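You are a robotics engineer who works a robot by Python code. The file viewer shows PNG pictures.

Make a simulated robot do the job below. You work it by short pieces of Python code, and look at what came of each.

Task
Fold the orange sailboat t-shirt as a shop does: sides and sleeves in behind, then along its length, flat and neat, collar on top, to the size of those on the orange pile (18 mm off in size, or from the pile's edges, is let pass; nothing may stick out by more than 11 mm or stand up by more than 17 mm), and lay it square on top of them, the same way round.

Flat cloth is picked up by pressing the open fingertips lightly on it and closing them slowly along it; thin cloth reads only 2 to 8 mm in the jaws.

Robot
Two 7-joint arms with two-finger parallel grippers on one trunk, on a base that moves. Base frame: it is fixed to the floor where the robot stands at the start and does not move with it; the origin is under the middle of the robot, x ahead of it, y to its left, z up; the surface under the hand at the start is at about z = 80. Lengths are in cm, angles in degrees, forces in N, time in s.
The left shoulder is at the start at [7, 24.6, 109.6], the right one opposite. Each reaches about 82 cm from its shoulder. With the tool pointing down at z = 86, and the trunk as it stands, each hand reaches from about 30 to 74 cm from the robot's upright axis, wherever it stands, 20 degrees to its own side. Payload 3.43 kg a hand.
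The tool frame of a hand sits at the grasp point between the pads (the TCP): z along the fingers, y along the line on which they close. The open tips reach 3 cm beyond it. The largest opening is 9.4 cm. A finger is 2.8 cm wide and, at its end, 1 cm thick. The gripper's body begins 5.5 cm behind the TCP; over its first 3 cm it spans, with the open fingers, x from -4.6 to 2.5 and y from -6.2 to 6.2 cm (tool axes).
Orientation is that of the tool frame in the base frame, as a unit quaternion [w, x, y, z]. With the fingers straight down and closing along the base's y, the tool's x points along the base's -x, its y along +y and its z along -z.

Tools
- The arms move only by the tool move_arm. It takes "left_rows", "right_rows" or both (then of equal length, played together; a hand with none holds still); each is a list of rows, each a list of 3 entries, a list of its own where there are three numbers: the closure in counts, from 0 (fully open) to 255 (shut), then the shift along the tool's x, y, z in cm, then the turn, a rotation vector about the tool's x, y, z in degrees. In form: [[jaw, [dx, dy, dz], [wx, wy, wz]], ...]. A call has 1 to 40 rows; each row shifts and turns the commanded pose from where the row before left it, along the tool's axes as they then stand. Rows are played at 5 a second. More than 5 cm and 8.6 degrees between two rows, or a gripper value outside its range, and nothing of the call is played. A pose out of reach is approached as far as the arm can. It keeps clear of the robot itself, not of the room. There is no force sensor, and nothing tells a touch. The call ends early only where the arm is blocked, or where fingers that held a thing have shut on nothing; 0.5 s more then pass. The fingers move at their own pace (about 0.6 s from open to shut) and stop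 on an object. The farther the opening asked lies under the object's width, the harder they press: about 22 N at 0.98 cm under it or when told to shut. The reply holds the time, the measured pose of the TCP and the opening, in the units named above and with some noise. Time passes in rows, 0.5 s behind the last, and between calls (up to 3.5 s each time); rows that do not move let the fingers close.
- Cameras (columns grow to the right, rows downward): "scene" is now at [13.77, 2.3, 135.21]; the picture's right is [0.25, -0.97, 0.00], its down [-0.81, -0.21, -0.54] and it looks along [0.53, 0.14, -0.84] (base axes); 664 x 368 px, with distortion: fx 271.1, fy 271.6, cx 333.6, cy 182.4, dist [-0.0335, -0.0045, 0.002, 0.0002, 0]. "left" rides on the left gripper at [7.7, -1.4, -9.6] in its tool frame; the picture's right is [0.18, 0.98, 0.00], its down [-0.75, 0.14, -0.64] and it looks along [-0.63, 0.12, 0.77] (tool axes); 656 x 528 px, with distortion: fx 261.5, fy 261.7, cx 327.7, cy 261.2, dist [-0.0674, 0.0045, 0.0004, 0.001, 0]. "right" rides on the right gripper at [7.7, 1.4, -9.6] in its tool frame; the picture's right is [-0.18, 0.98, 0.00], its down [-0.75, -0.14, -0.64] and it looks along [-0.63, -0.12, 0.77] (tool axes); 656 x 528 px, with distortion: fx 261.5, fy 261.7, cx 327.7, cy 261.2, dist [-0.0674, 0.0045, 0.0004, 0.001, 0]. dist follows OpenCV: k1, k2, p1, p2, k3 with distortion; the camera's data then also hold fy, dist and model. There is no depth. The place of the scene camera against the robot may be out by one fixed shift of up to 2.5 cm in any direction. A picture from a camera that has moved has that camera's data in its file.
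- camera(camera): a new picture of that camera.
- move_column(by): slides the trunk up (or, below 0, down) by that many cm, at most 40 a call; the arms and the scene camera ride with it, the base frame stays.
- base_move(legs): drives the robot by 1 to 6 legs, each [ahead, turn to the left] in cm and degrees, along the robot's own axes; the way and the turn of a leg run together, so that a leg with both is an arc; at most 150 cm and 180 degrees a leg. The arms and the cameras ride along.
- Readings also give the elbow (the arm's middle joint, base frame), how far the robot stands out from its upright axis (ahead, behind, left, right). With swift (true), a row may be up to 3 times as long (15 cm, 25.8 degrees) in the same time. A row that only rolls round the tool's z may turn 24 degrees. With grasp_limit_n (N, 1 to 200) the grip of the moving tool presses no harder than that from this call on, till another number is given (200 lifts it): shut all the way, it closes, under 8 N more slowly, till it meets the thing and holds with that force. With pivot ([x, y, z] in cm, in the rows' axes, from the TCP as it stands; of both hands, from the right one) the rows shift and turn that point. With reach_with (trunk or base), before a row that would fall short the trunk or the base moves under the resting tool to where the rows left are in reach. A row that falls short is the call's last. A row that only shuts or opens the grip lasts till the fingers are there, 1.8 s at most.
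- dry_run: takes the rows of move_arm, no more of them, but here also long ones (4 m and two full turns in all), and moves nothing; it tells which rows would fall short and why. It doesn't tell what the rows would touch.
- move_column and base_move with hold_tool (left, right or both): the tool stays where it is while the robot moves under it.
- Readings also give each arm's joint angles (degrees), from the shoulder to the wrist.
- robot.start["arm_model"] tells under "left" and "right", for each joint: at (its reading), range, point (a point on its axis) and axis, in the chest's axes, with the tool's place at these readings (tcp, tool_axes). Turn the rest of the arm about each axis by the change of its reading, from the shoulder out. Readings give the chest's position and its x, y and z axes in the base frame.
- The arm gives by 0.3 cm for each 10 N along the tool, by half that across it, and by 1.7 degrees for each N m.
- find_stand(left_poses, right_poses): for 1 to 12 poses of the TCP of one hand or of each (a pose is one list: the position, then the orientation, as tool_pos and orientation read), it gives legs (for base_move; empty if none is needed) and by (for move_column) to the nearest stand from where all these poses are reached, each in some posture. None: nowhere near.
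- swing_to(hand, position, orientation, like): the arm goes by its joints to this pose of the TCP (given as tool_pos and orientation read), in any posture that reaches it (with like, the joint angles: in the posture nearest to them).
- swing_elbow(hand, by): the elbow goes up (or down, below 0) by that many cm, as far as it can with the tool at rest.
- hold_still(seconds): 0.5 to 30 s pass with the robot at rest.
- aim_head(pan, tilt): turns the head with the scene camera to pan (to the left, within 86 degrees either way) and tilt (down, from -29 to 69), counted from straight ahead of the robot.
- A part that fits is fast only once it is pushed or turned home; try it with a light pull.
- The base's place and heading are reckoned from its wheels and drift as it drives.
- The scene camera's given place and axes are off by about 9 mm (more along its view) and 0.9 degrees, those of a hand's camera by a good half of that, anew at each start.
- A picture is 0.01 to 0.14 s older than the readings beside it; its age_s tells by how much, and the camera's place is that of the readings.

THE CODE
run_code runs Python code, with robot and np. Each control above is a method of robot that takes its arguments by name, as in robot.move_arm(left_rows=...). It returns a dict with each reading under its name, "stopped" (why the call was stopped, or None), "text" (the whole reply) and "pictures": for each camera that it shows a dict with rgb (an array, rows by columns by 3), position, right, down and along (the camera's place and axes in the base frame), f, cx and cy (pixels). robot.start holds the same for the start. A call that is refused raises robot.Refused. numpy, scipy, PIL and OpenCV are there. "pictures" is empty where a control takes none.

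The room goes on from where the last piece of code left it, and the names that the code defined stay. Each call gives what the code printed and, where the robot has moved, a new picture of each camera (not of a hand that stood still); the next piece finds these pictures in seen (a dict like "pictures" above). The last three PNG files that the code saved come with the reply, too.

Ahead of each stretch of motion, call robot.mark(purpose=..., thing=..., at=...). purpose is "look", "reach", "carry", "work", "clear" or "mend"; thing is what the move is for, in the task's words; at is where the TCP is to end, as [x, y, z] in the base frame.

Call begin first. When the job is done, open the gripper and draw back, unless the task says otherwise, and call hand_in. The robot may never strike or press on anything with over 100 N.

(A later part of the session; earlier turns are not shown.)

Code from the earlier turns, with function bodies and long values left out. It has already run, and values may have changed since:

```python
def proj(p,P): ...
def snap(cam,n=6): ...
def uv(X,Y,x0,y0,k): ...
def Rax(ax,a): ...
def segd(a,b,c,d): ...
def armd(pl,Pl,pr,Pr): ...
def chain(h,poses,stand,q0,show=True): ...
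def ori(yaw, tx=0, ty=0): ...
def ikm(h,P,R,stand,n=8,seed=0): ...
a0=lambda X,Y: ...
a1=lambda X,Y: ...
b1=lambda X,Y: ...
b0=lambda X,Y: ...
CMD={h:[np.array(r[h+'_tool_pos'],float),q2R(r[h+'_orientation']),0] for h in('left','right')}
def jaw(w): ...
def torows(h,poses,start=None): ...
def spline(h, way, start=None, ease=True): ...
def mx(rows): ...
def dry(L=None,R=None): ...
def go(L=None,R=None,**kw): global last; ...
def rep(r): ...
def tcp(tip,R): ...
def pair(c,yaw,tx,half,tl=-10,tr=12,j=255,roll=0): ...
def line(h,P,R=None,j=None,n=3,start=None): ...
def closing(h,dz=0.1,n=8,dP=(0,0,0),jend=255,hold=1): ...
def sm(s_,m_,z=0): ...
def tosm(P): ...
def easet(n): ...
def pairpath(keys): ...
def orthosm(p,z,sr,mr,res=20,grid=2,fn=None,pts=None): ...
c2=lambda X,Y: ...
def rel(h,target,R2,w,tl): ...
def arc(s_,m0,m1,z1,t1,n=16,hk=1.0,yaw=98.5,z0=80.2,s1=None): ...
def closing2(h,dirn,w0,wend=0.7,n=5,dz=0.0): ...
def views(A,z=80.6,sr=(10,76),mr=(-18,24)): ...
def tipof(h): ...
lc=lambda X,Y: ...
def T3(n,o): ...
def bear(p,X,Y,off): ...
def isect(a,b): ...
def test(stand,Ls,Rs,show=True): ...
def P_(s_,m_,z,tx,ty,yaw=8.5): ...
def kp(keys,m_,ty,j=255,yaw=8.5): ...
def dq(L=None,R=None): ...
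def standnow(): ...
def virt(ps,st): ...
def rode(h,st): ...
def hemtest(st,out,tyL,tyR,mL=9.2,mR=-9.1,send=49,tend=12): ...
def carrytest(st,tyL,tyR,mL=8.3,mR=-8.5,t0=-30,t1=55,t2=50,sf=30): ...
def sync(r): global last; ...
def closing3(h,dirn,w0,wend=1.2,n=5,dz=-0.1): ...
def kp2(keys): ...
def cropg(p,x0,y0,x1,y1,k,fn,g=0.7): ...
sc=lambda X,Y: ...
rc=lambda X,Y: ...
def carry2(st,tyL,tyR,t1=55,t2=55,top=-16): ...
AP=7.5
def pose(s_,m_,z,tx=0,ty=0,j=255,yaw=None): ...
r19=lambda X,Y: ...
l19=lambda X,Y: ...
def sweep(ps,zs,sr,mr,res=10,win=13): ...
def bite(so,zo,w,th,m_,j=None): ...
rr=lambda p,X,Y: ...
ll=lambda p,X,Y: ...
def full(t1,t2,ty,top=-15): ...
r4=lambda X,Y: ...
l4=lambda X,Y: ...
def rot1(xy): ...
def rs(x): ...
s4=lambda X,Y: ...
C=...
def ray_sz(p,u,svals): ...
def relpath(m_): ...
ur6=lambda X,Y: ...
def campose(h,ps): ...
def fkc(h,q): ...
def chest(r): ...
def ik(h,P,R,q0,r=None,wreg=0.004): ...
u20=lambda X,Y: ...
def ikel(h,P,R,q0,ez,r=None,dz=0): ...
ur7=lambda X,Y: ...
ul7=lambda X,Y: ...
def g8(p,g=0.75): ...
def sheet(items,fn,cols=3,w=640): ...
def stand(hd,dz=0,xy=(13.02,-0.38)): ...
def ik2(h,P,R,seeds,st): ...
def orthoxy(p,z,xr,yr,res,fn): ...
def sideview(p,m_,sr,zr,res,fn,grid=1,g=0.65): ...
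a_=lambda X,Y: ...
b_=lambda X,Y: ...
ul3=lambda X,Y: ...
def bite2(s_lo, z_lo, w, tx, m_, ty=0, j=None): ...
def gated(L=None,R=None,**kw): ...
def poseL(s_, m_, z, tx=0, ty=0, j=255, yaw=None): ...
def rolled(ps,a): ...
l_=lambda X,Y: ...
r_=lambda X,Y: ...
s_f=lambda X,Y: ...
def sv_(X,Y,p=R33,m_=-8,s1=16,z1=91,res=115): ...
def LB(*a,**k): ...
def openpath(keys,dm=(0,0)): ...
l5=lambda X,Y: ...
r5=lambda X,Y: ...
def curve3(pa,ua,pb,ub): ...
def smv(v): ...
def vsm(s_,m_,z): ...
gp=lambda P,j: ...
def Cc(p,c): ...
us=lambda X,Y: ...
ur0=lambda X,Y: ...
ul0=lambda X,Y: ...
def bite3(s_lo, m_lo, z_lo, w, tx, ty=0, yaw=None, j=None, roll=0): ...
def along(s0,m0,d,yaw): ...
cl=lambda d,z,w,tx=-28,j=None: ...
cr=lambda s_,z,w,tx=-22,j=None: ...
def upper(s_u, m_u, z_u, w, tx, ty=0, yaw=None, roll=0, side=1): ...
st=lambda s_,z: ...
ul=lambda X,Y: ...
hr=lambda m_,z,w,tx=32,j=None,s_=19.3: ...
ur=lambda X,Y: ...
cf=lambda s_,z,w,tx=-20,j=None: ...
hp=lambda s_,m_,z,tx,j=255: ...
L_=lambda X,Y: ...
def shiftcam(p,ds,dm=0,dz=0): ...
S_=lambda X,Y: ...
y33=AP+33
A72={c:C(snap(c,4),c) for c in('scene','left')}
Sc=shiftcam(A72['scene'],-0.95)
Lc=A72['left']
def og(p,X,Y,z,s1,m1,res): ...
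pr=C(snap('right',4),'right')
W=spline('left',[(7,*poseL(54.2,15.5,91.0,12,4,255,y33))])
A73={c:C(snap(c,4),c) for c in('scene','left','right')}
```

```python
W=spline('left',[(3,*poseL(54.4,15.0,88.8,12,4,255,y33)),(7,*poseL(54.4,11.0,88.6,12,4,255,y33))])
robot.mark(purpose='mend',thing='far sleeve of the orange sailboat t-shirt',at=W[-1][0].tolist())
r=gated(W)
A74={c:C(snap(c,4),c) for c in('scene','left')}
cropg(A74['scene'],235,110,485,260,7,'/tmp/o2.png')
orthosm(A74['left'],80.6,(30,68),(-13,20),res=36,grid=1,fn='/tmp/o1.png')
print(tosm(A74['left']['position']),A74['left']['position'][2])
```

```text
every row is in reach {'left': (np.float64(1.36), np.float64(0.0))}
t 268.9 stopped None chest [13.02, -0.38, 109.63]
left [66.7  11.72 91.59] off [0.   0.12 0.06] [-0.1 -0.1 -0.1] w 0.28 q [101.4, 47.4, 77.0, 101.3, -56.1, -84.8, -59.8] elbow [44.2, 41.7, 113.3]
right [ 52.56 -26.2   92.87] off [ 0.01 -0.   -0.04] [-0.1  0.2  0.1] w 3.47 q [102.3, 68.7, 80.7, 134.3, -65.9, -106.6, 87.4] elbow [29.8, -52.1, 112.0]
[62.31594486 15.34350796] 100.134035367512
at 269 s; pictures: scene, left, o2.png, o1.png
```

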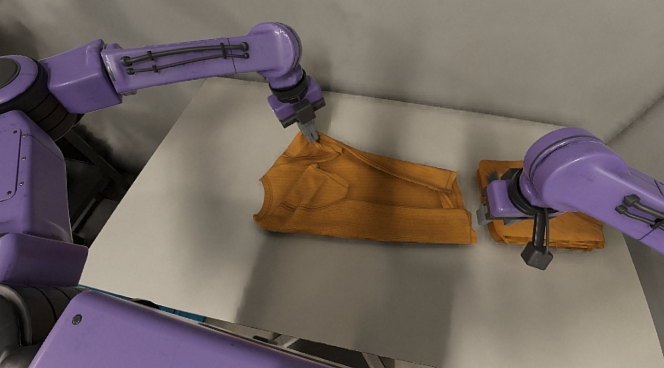

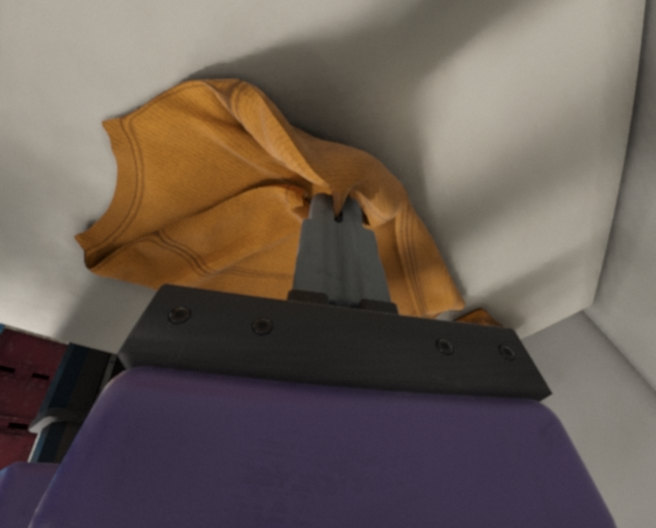

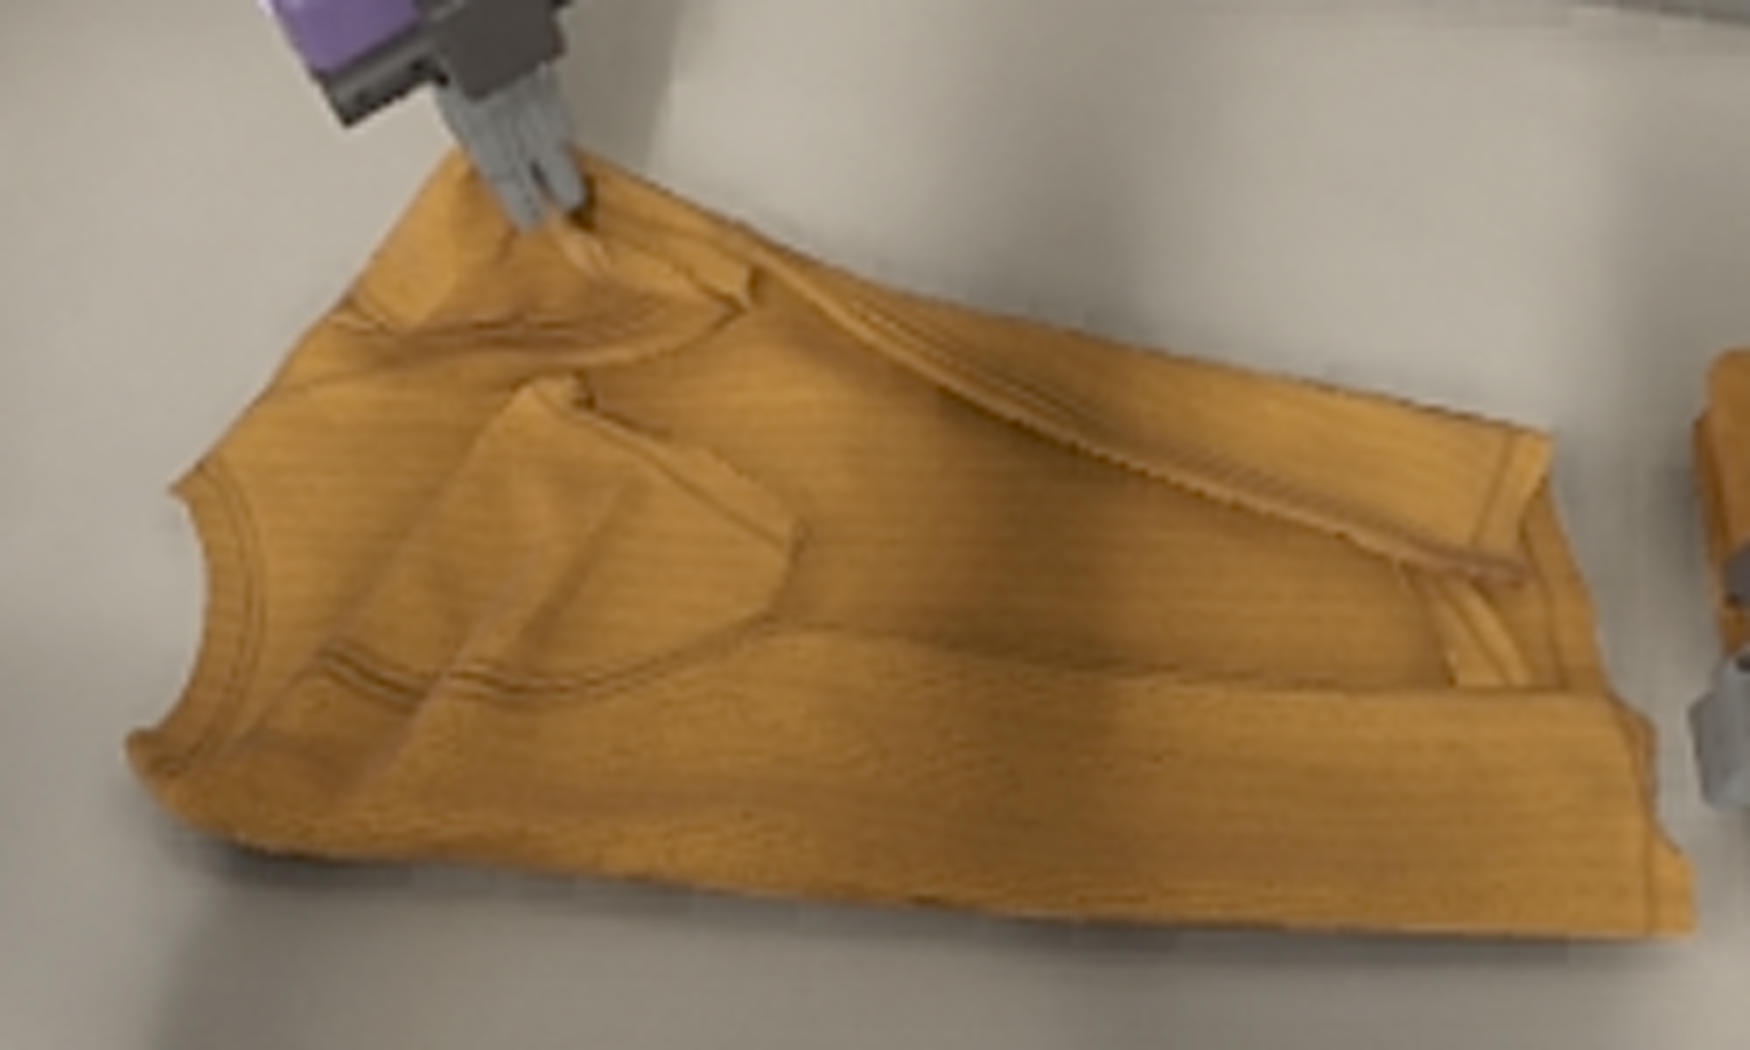

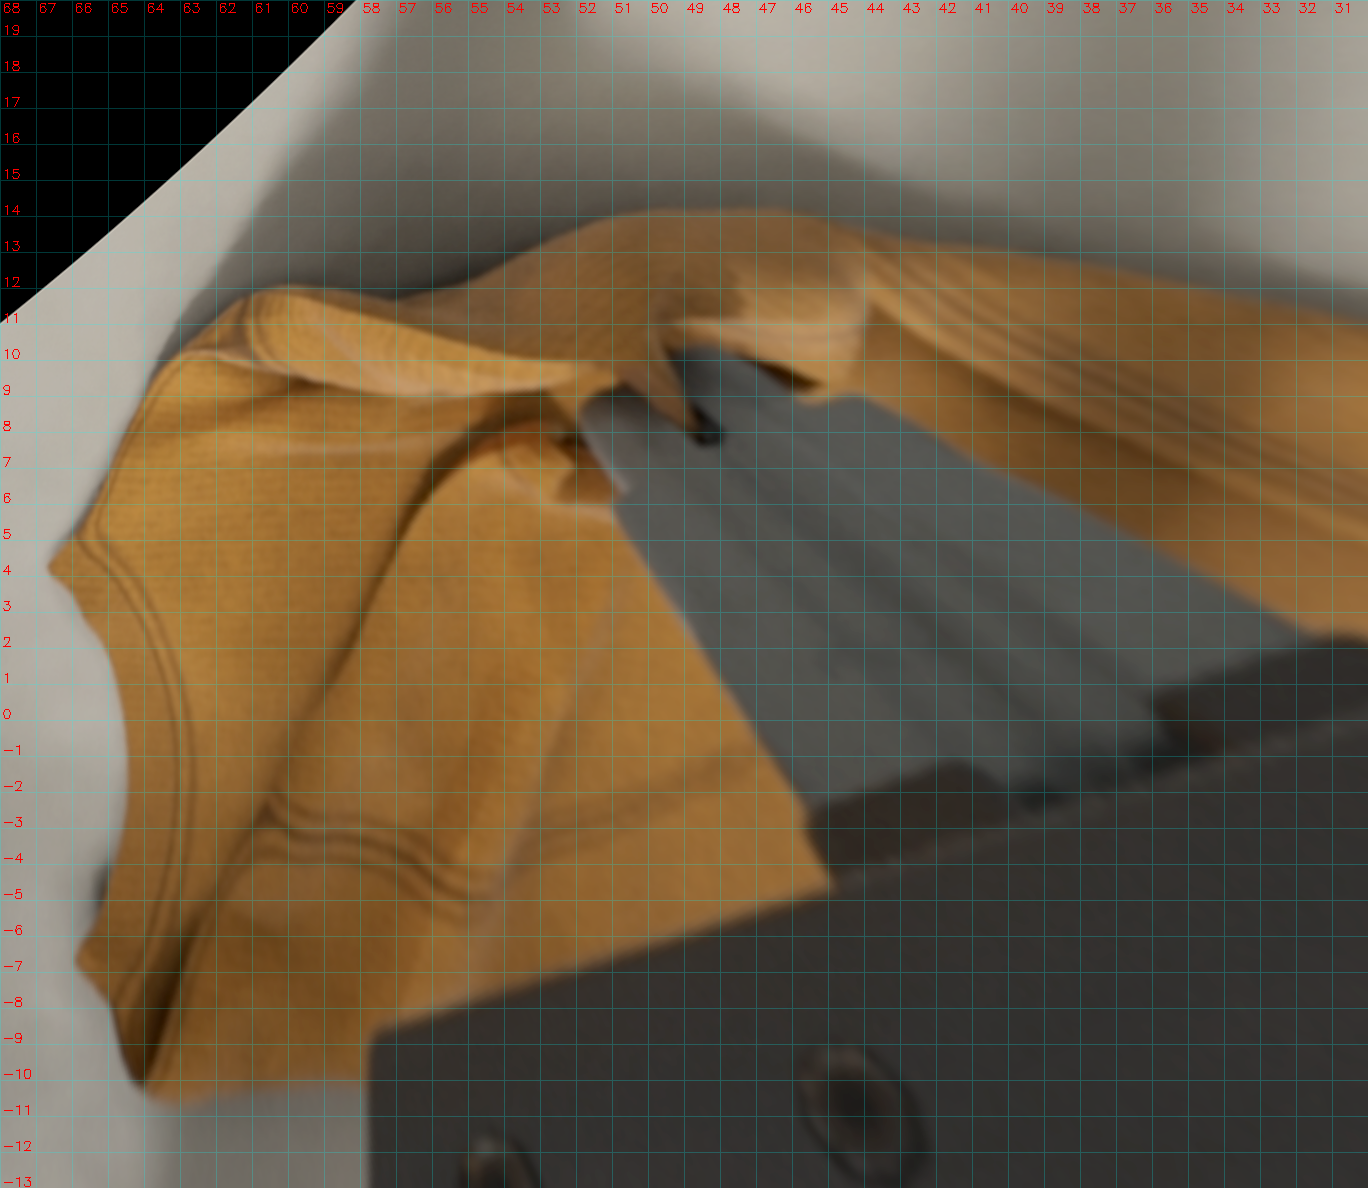

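```python
W=spline('left',[(4,*poseL(54.3,5.0,87.9,13,4,255,y33)),(9,*poseL(54.1,-2.3,85.0,15,2,255,y33))])
robot.mark(purpose='mend',thing='far sleeve of the orange sailboat t-shirt',at=W[-1][0].tolist())
r=gated(W)
A75={c:C(snap(c,4),c) for c in('scene','left','right')}
orthosm(shiftcam(A75['scene'],-0.95),80.7,(12,70),(-14,16),res=28,fn='/tmp/o2.png')
orthosm(A75['left'],81.0,(30,68),(-13,16),res=36,grid=1,fn='/tmp/o1.png')
print(tosm(A75['left']['position']),A75['left']['position'][2])
```

```text
every row is in reach {'left': (np.float64(1.99), np.float64(0.69))}
t 271.4 stopped None chest [13.02, -0.38, 109.56]
left [53.36  9.68 87.94] off [-0.01  0.07  0.04] [-0.   0.2 -0.3] w 0.28 q [101.5, 57.2, 72.1, 132.2, -74.4, -77.6, -38.8] elbow [40.8, 45.4, 112.3]
right [ 52.57 -26.2   92.88] off [ 0.02 -0.   -0.03] [-0.1  0.1  0.1] w 3.47 q [102.4, 68.7, 80.7, 134.3, -65.7, -106.7, 87.4] elbow [29.8, -52.1, 111.9]
[62.24826614  1.36245708] 96.55618818222419
at 272 s; pictures: scene, left, o2.png, o1.png
```

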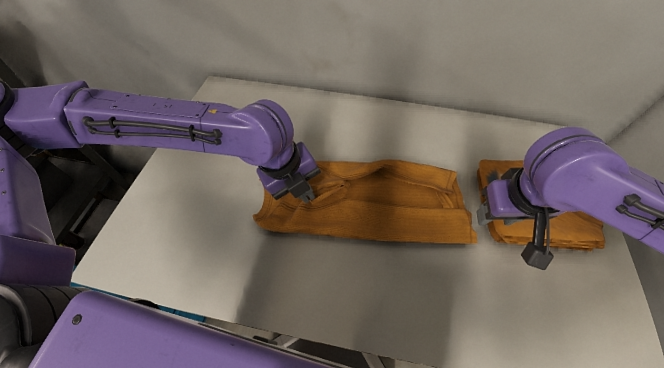

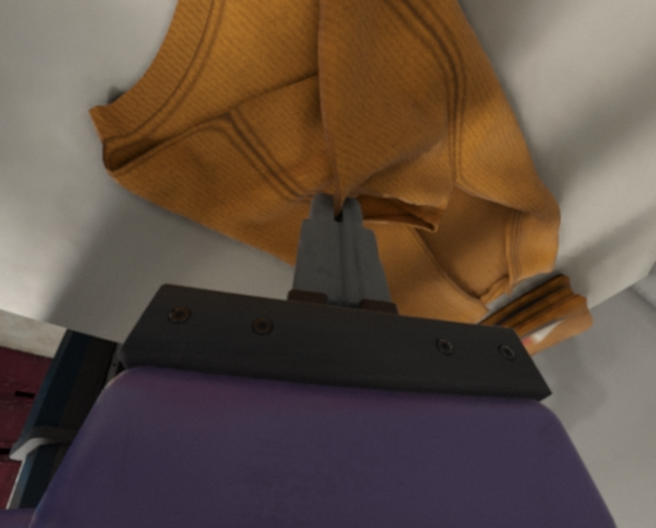

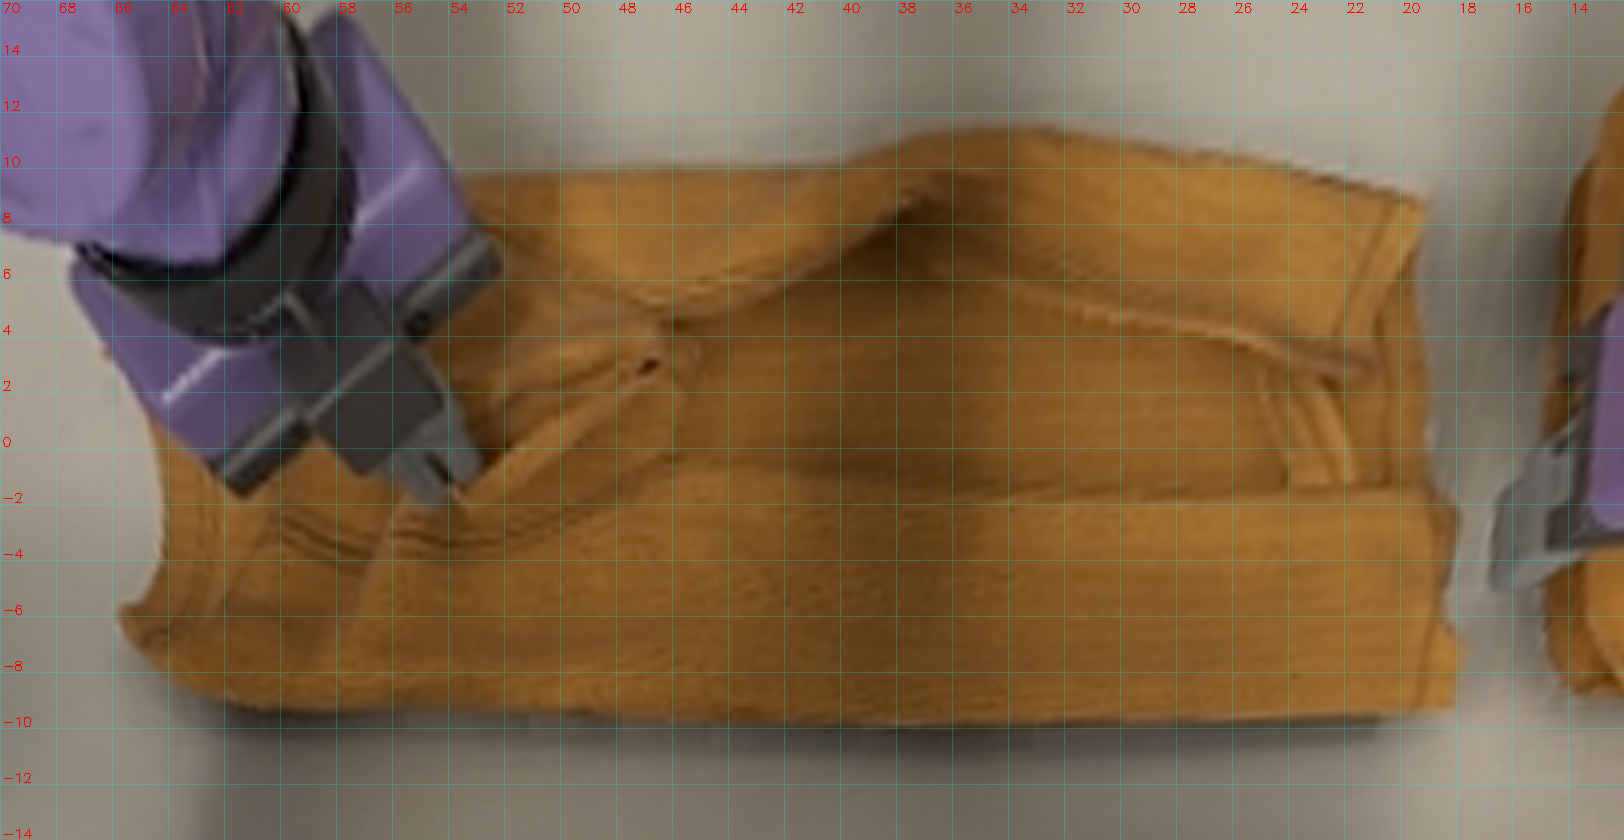

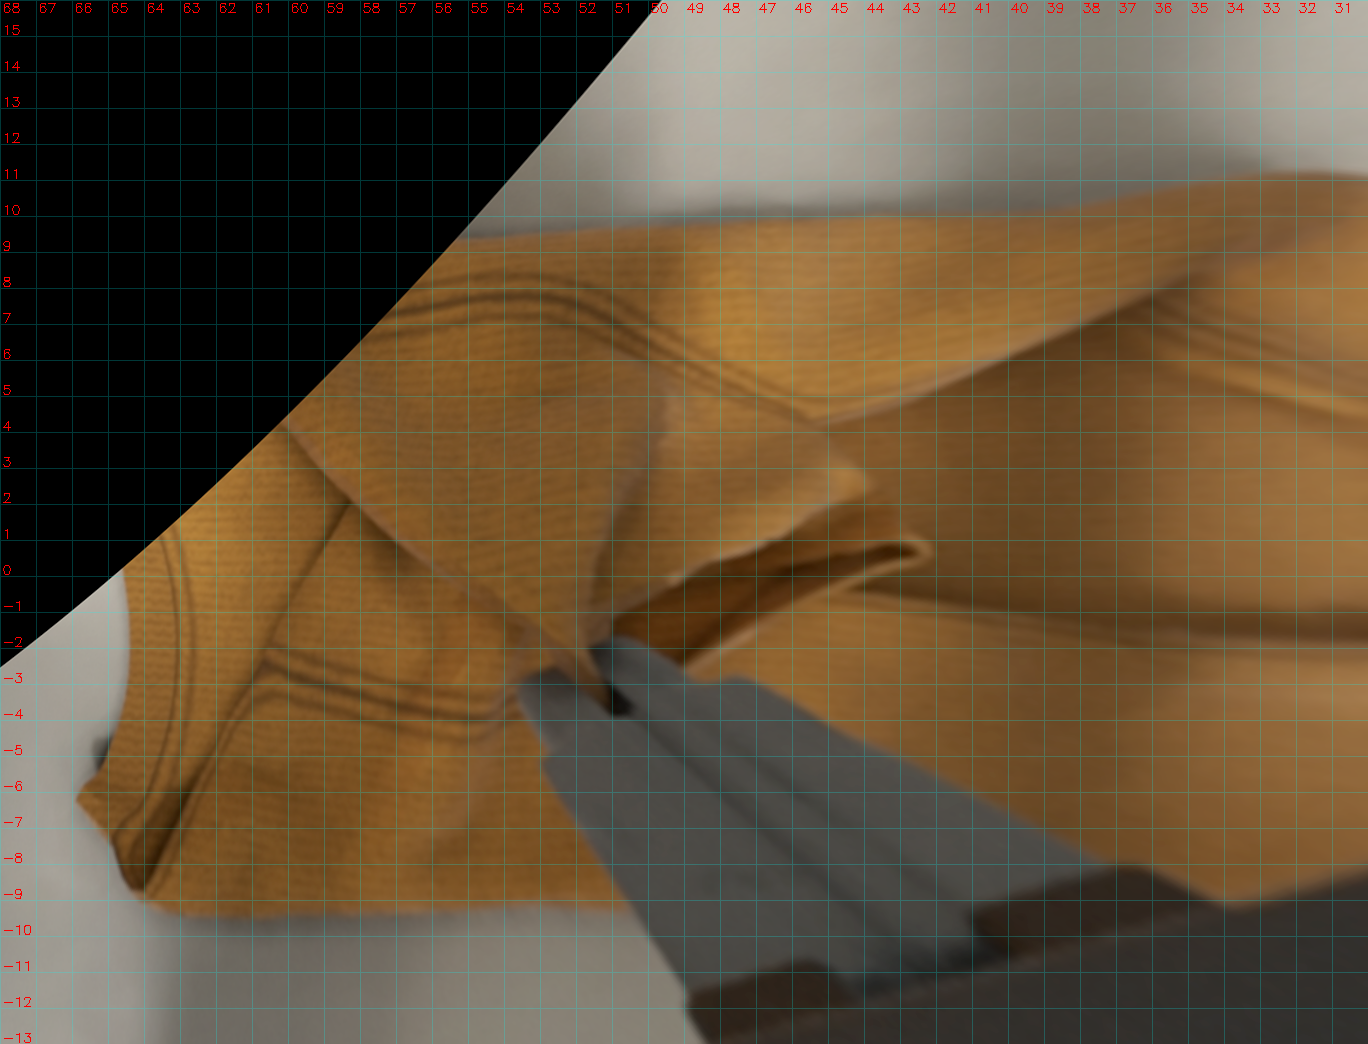

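```python
cropg(A75['scene'],270,150,410,240,12,'/tmp/o1.png')
cropg(A75['right'],280,40,656,290,4,'/tmp/o2.png')
cropg(A75['left'],290,90,590,330,5,'/tmp/o3.png')
```

```text
at 272 s; pictures: o1.png, o2.png, o3.png
```

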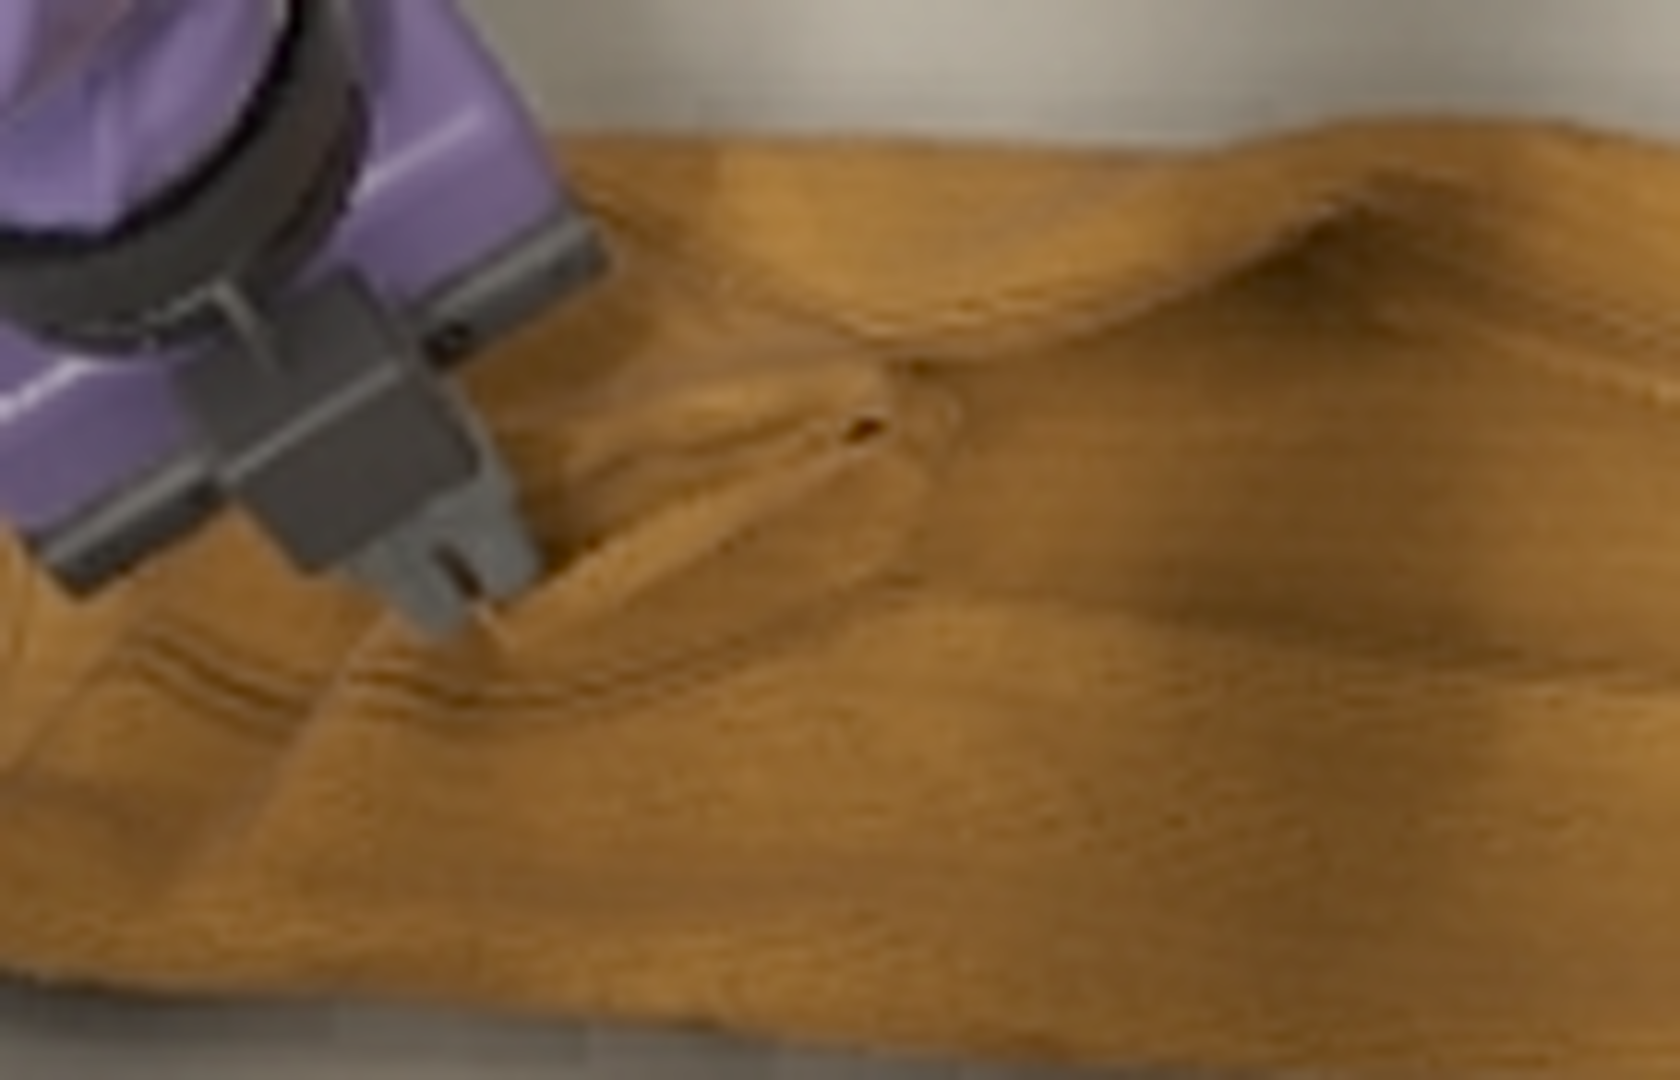

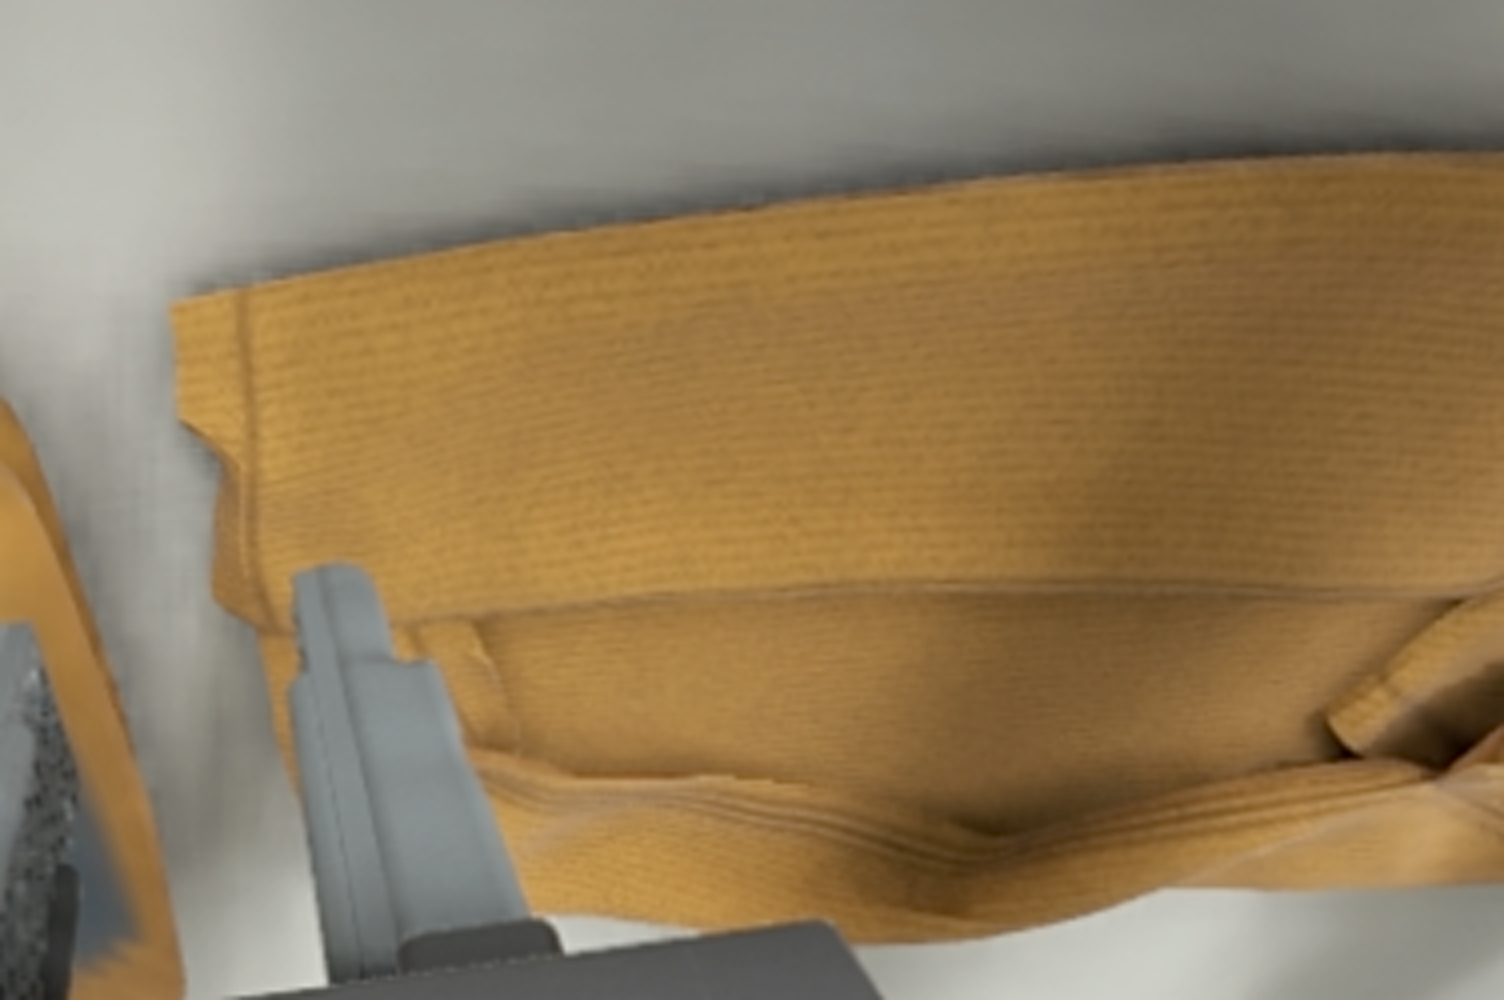

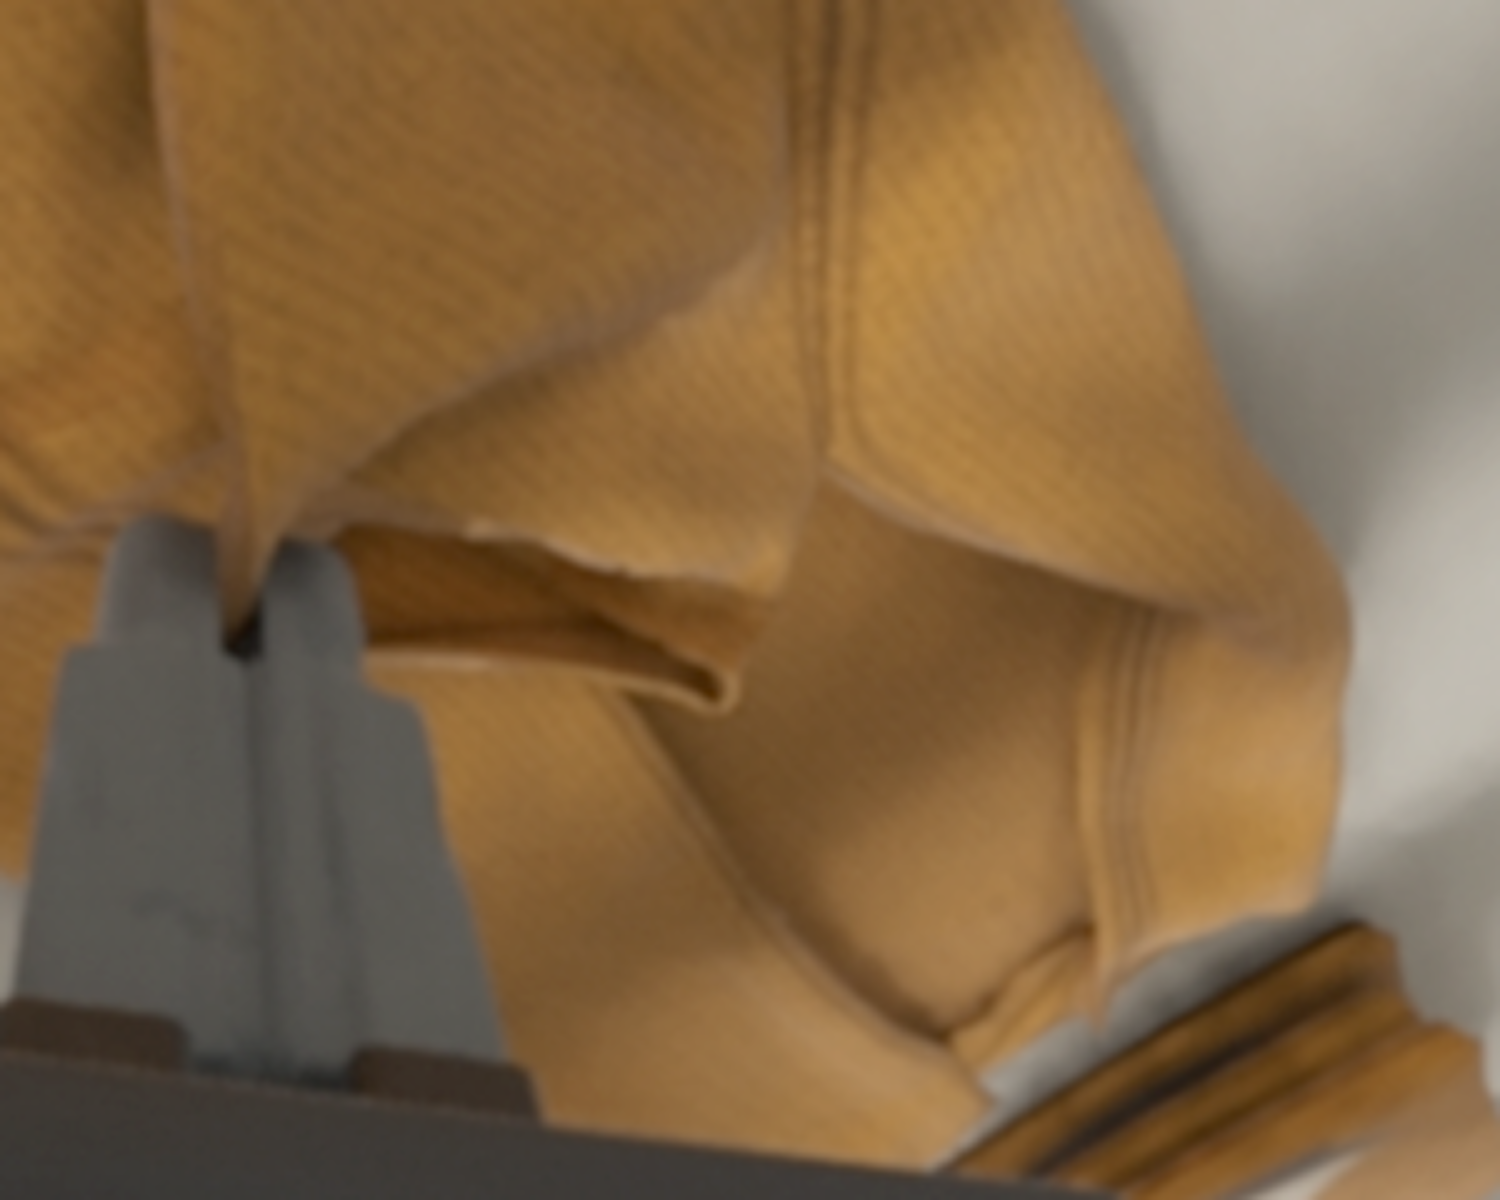

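```python
WL=spline('left',[(7,*poseL(53.9,-3.9,82.1,22,8,255,y33))]); WL+=[WL[-1]]*11
WR=spline('right',[(4,*pose(28.5,3.0,86.0,-6,-6,jaw(1.5))),(8,*pose(31.5,6.0,82.6,-12,-2,255)),(10,*pose(30.7,5.9,81.35,-12,0,255)),(16,*pose(25.6,5.0,81.3,-12,0,255)),(18,*pose(25.0,4.9,81.4,-12,0,255))])
robot.mark(purpose='mend',thing='far side flap of the orange sailboat t-shirt',at=WR[-1][0].tolist())
r=gated(WL,WR)
A76={c:C(snap(c,4),c) for c in('scene','left','right')}
orthosm(shiftcam(A76['scene'],-0.95),80.7,(12,70),(-14,16),res=28,fn='/tmp/o2.png')
```

```text
every row is in reach {'left': (np.float64(0.64), np.float64(1.72)), 'right': (np.float64(4.22), np.float64(4.19))}
t 276.0 stopped None chest [13.01, -0.38, 109.6]
left [51.85  9.81 84.94] off [0.02 0.14 0.09] [-0.1  0.1  0.1] w 0.28 q [94.5, 64.6, 70.7, 135.4, -84.8, -64.0, -47.3] elbow [38.1, 47.7, 109.8]
right [ 64.81 -19.57  84.3 ] off [-0.01  0.   -0.03] [-0.  -0.2 -0. ] w 0.0 q [85.1, 44.5, 85.7, 93.1, -57.9, -89.6, 62.4] elbow [39.9, -45.0, 107.5]
at 276 s; pictures: scene, right, left, o2.png
```

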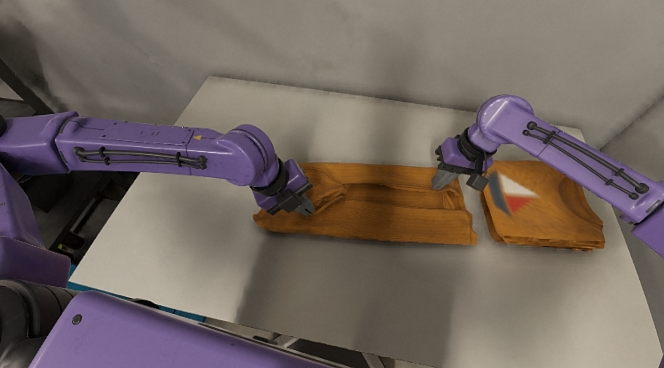

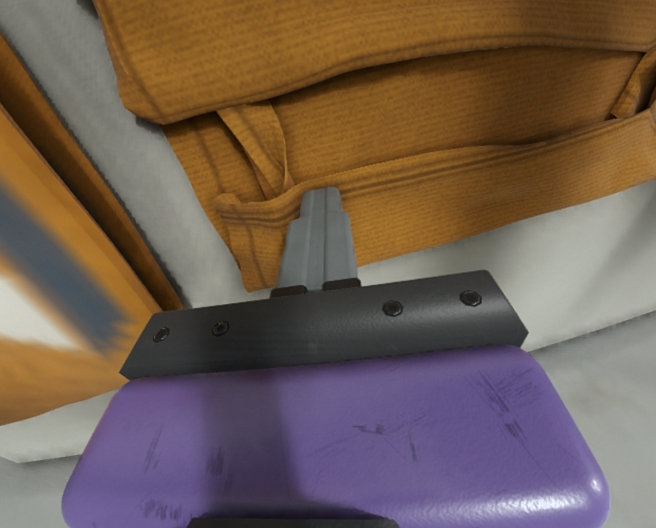

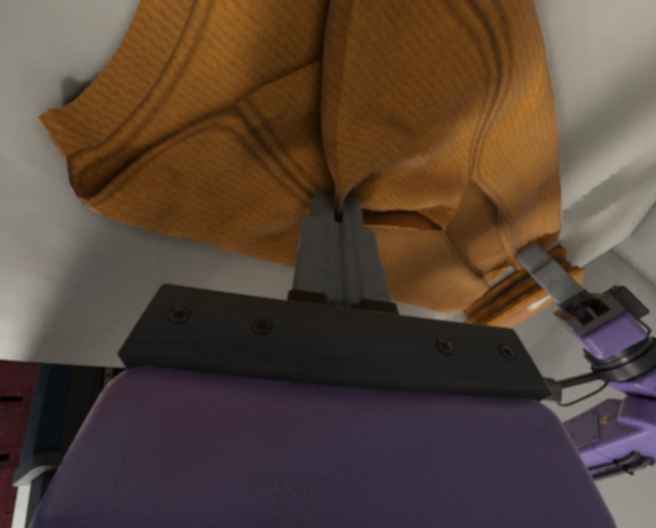

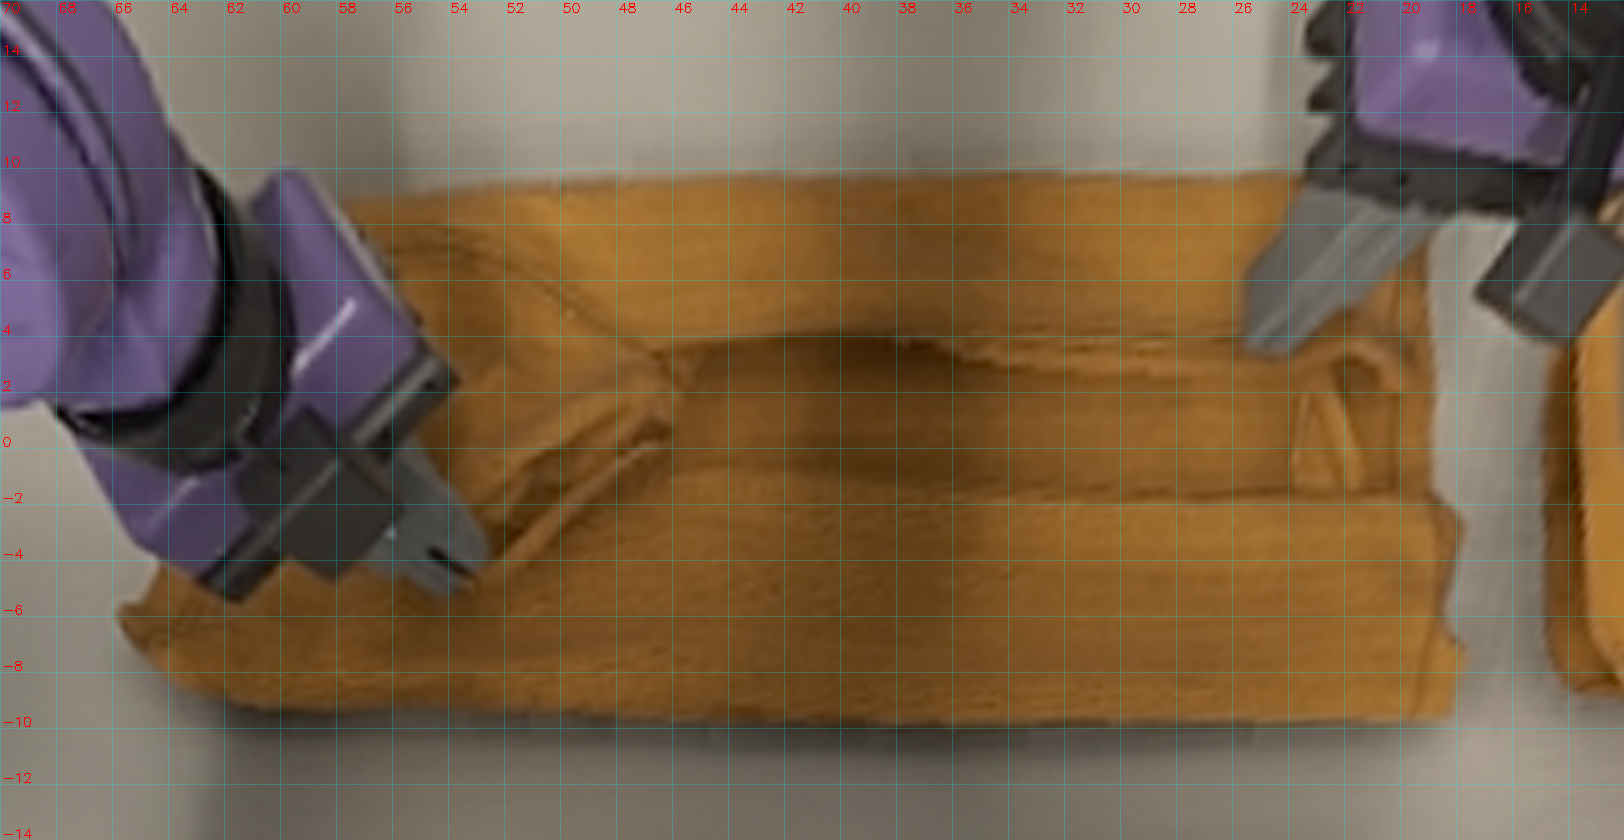

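```python
WL=spline('left',[(6,*poseL(53.3,-4.4,81.9,24,9,255,y33))]); WL+=[WL[-1]]*4
WR=spline('right',[(3,*pose(23.2,3.4,81.35,-12,0,255)),(7,*pose(20.3,2.6,81.2,-10,0,255)),(10,*pose(20.0,1.5,85.0,-6,-2,255))])
robot.mark(purpose='mend',thing='far side flap of the orange sailboat t-shirt',at=WR[-1][0].tolist())
r=gated(WL,WR)
A77={c:C(snap(c,4),c) for c in('scene','left','right')}
orthosm(shiftcam(A77['scene'],-0.95),80.7,(12,70),(-14,16),res=28,fn='/tmp/o2.png')
```

```text
every row is in reach {'left': (np.float64(0.17), np.float64(0.51)), 'right': (np.float64(1.58), np.float64(1.79))}
t 278.6 stopped None chest [13.0, -0.38, 109.55]
left [51.42  9.21 84.68] off [0.03 0.1  0.07] [0.2 0.2 0.2] w 0.28 q [93.5, 64.7, 70.6, 136.1, -86.8, -61.5, -47.7] elbow [38.0, 47.8, 109.5]
right [ 61.93 -24.66  87.95] off [-0.02  0.02 -0.03] [ 0.1  0.  -0. ] w 0.0 q [89.7, 54.8, 86.1, 104.1, -58.3, -96.7, 67.2] elbow [36.1, -48.5, 109.2]
at 279 s; pictures: scene, right, left, o2.png
```

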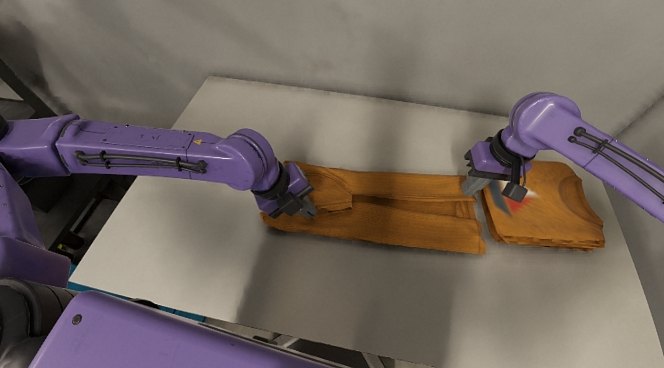

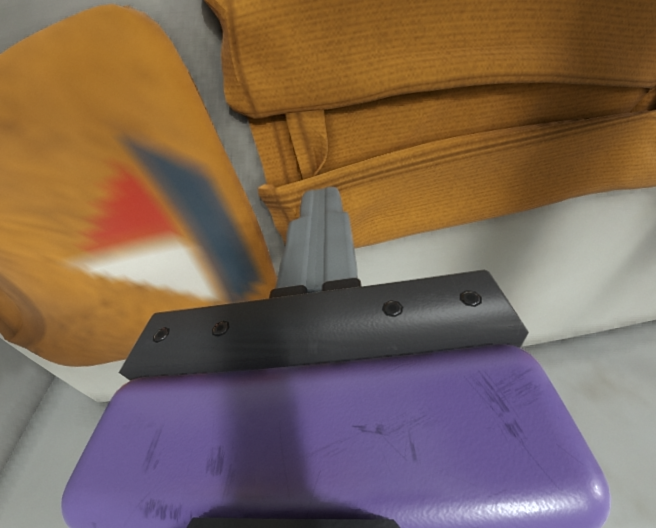

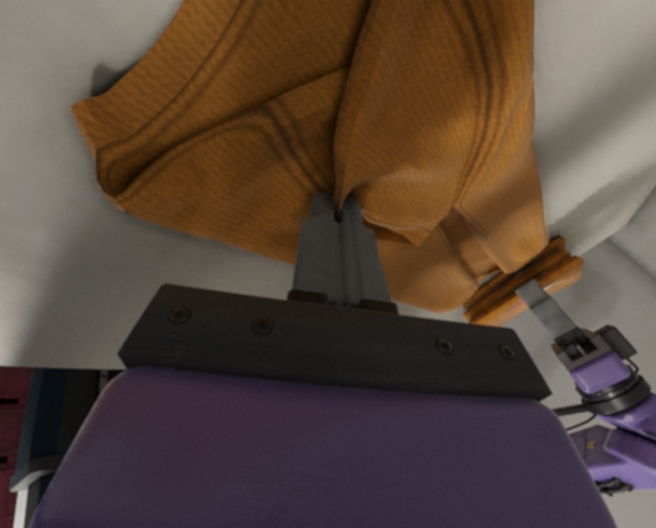

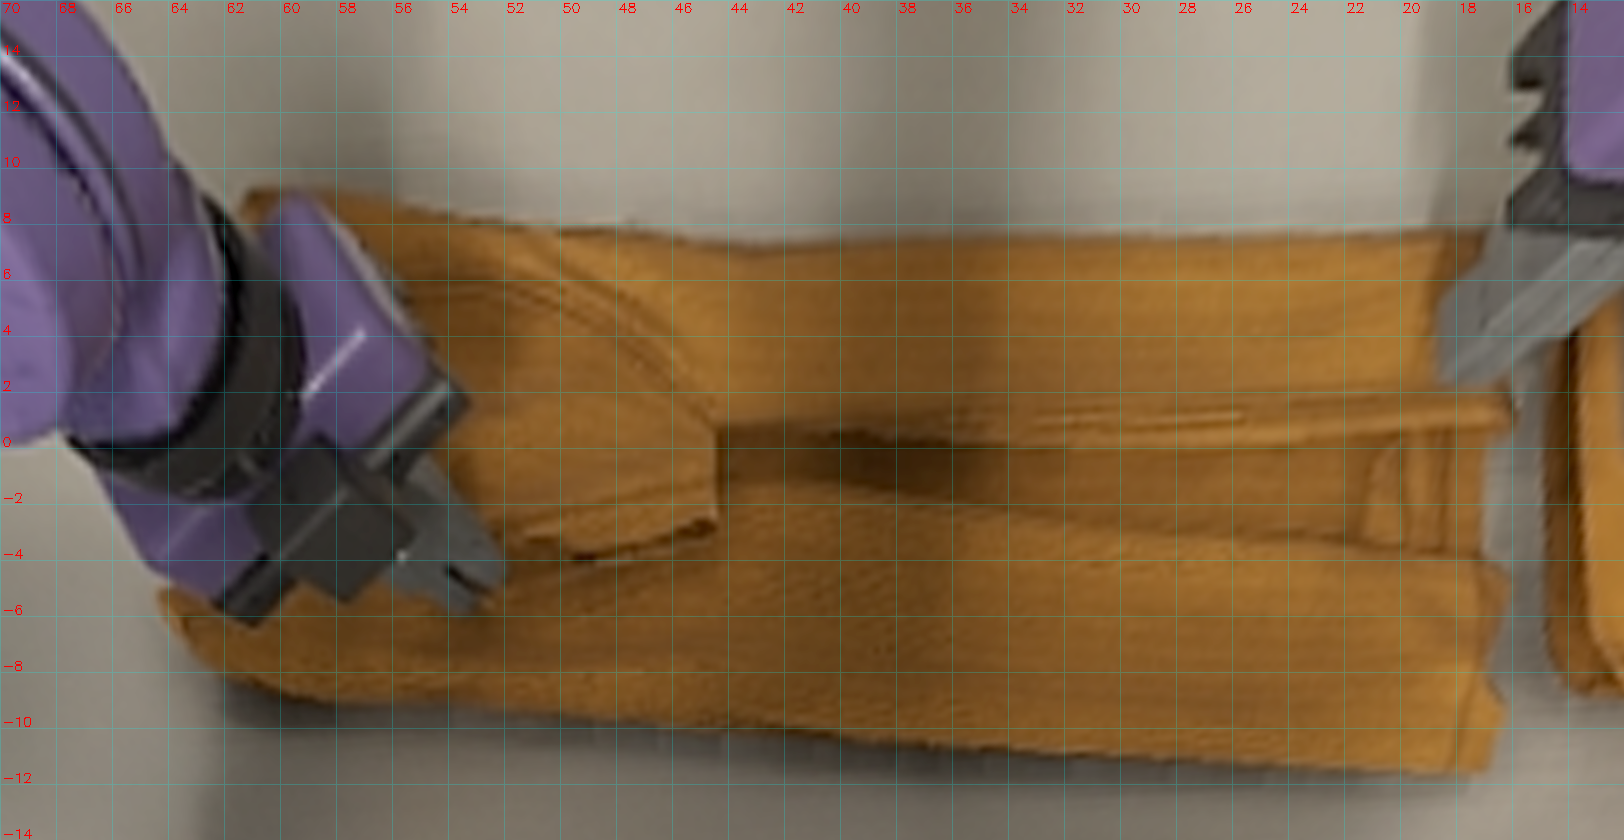

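```python
WL=spline('left',[(3,*poseL(53.6,-4.4,81.9,24,9,jaw(1.8),y33))],ease=False)
WL+=spline('left',[(3,*poseL(54.2,-4.2,85.5,22,6,jaw(2.2),y33)),(7,*poseL(50,2,92,16,2,jaw(3),AP+28)),(11,*poseL(42,9,94,12,0,jaw(3.5),AP+22))],start=WL[-1])
WR=spline('right',[(8,*pose(20,-6.5,89,6,-10,jaw(3.5)))]); WR=[tuple(CMD['right'])]*(len(WL)-len(WR))+WR
robot.mark(purpose='clear',thing='far sleeve of the orange sailboat t-shirt',at=WL[-1][0].tolist())
r=gated(WL,WR)
A78={c:C(snap(c,5),c) for c in('scene','left','right')}
orthosm(shiftcam(A78['scene'],-0.95),80.7,(10,70),(-16,14),res=28,fn='/tmp/o2.png')
orthosm(A78['left'],80.8,(12,68),(-14,14),res=30,grid=1,fn='/tmp/o1.png')
```

```text
every row is in reach {'left': (np.float64(3.6), np.float64(2.35)), 'right': (np.float64(1.47), np.float64(2.27))}
t 282.0 stopped None chest [13.0, -0.37, 109.73]
left [66.31 -0.93 96.94] off [0.04 0.09 0.01] [-0.   0.1 -0.1] w 3.47 q [104.9, 26.1, 81.0, 90.7, -51.4, -90.1, -56.8] elbow [48.6, 32.2, 116.3]
right [ 53.47 -25.12  91.92] off [-0.06  0.04 -0.02] [ 0.2 -0.1 -0. ] w 3.58 q [96.9, 66.1, 84.3, 131.0, -65.5, -105.8, 87.0] elbow [31.2, -51.5, 111.2]
at 282 s; pictures: scene, right, left, o2.png, o1.png
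```

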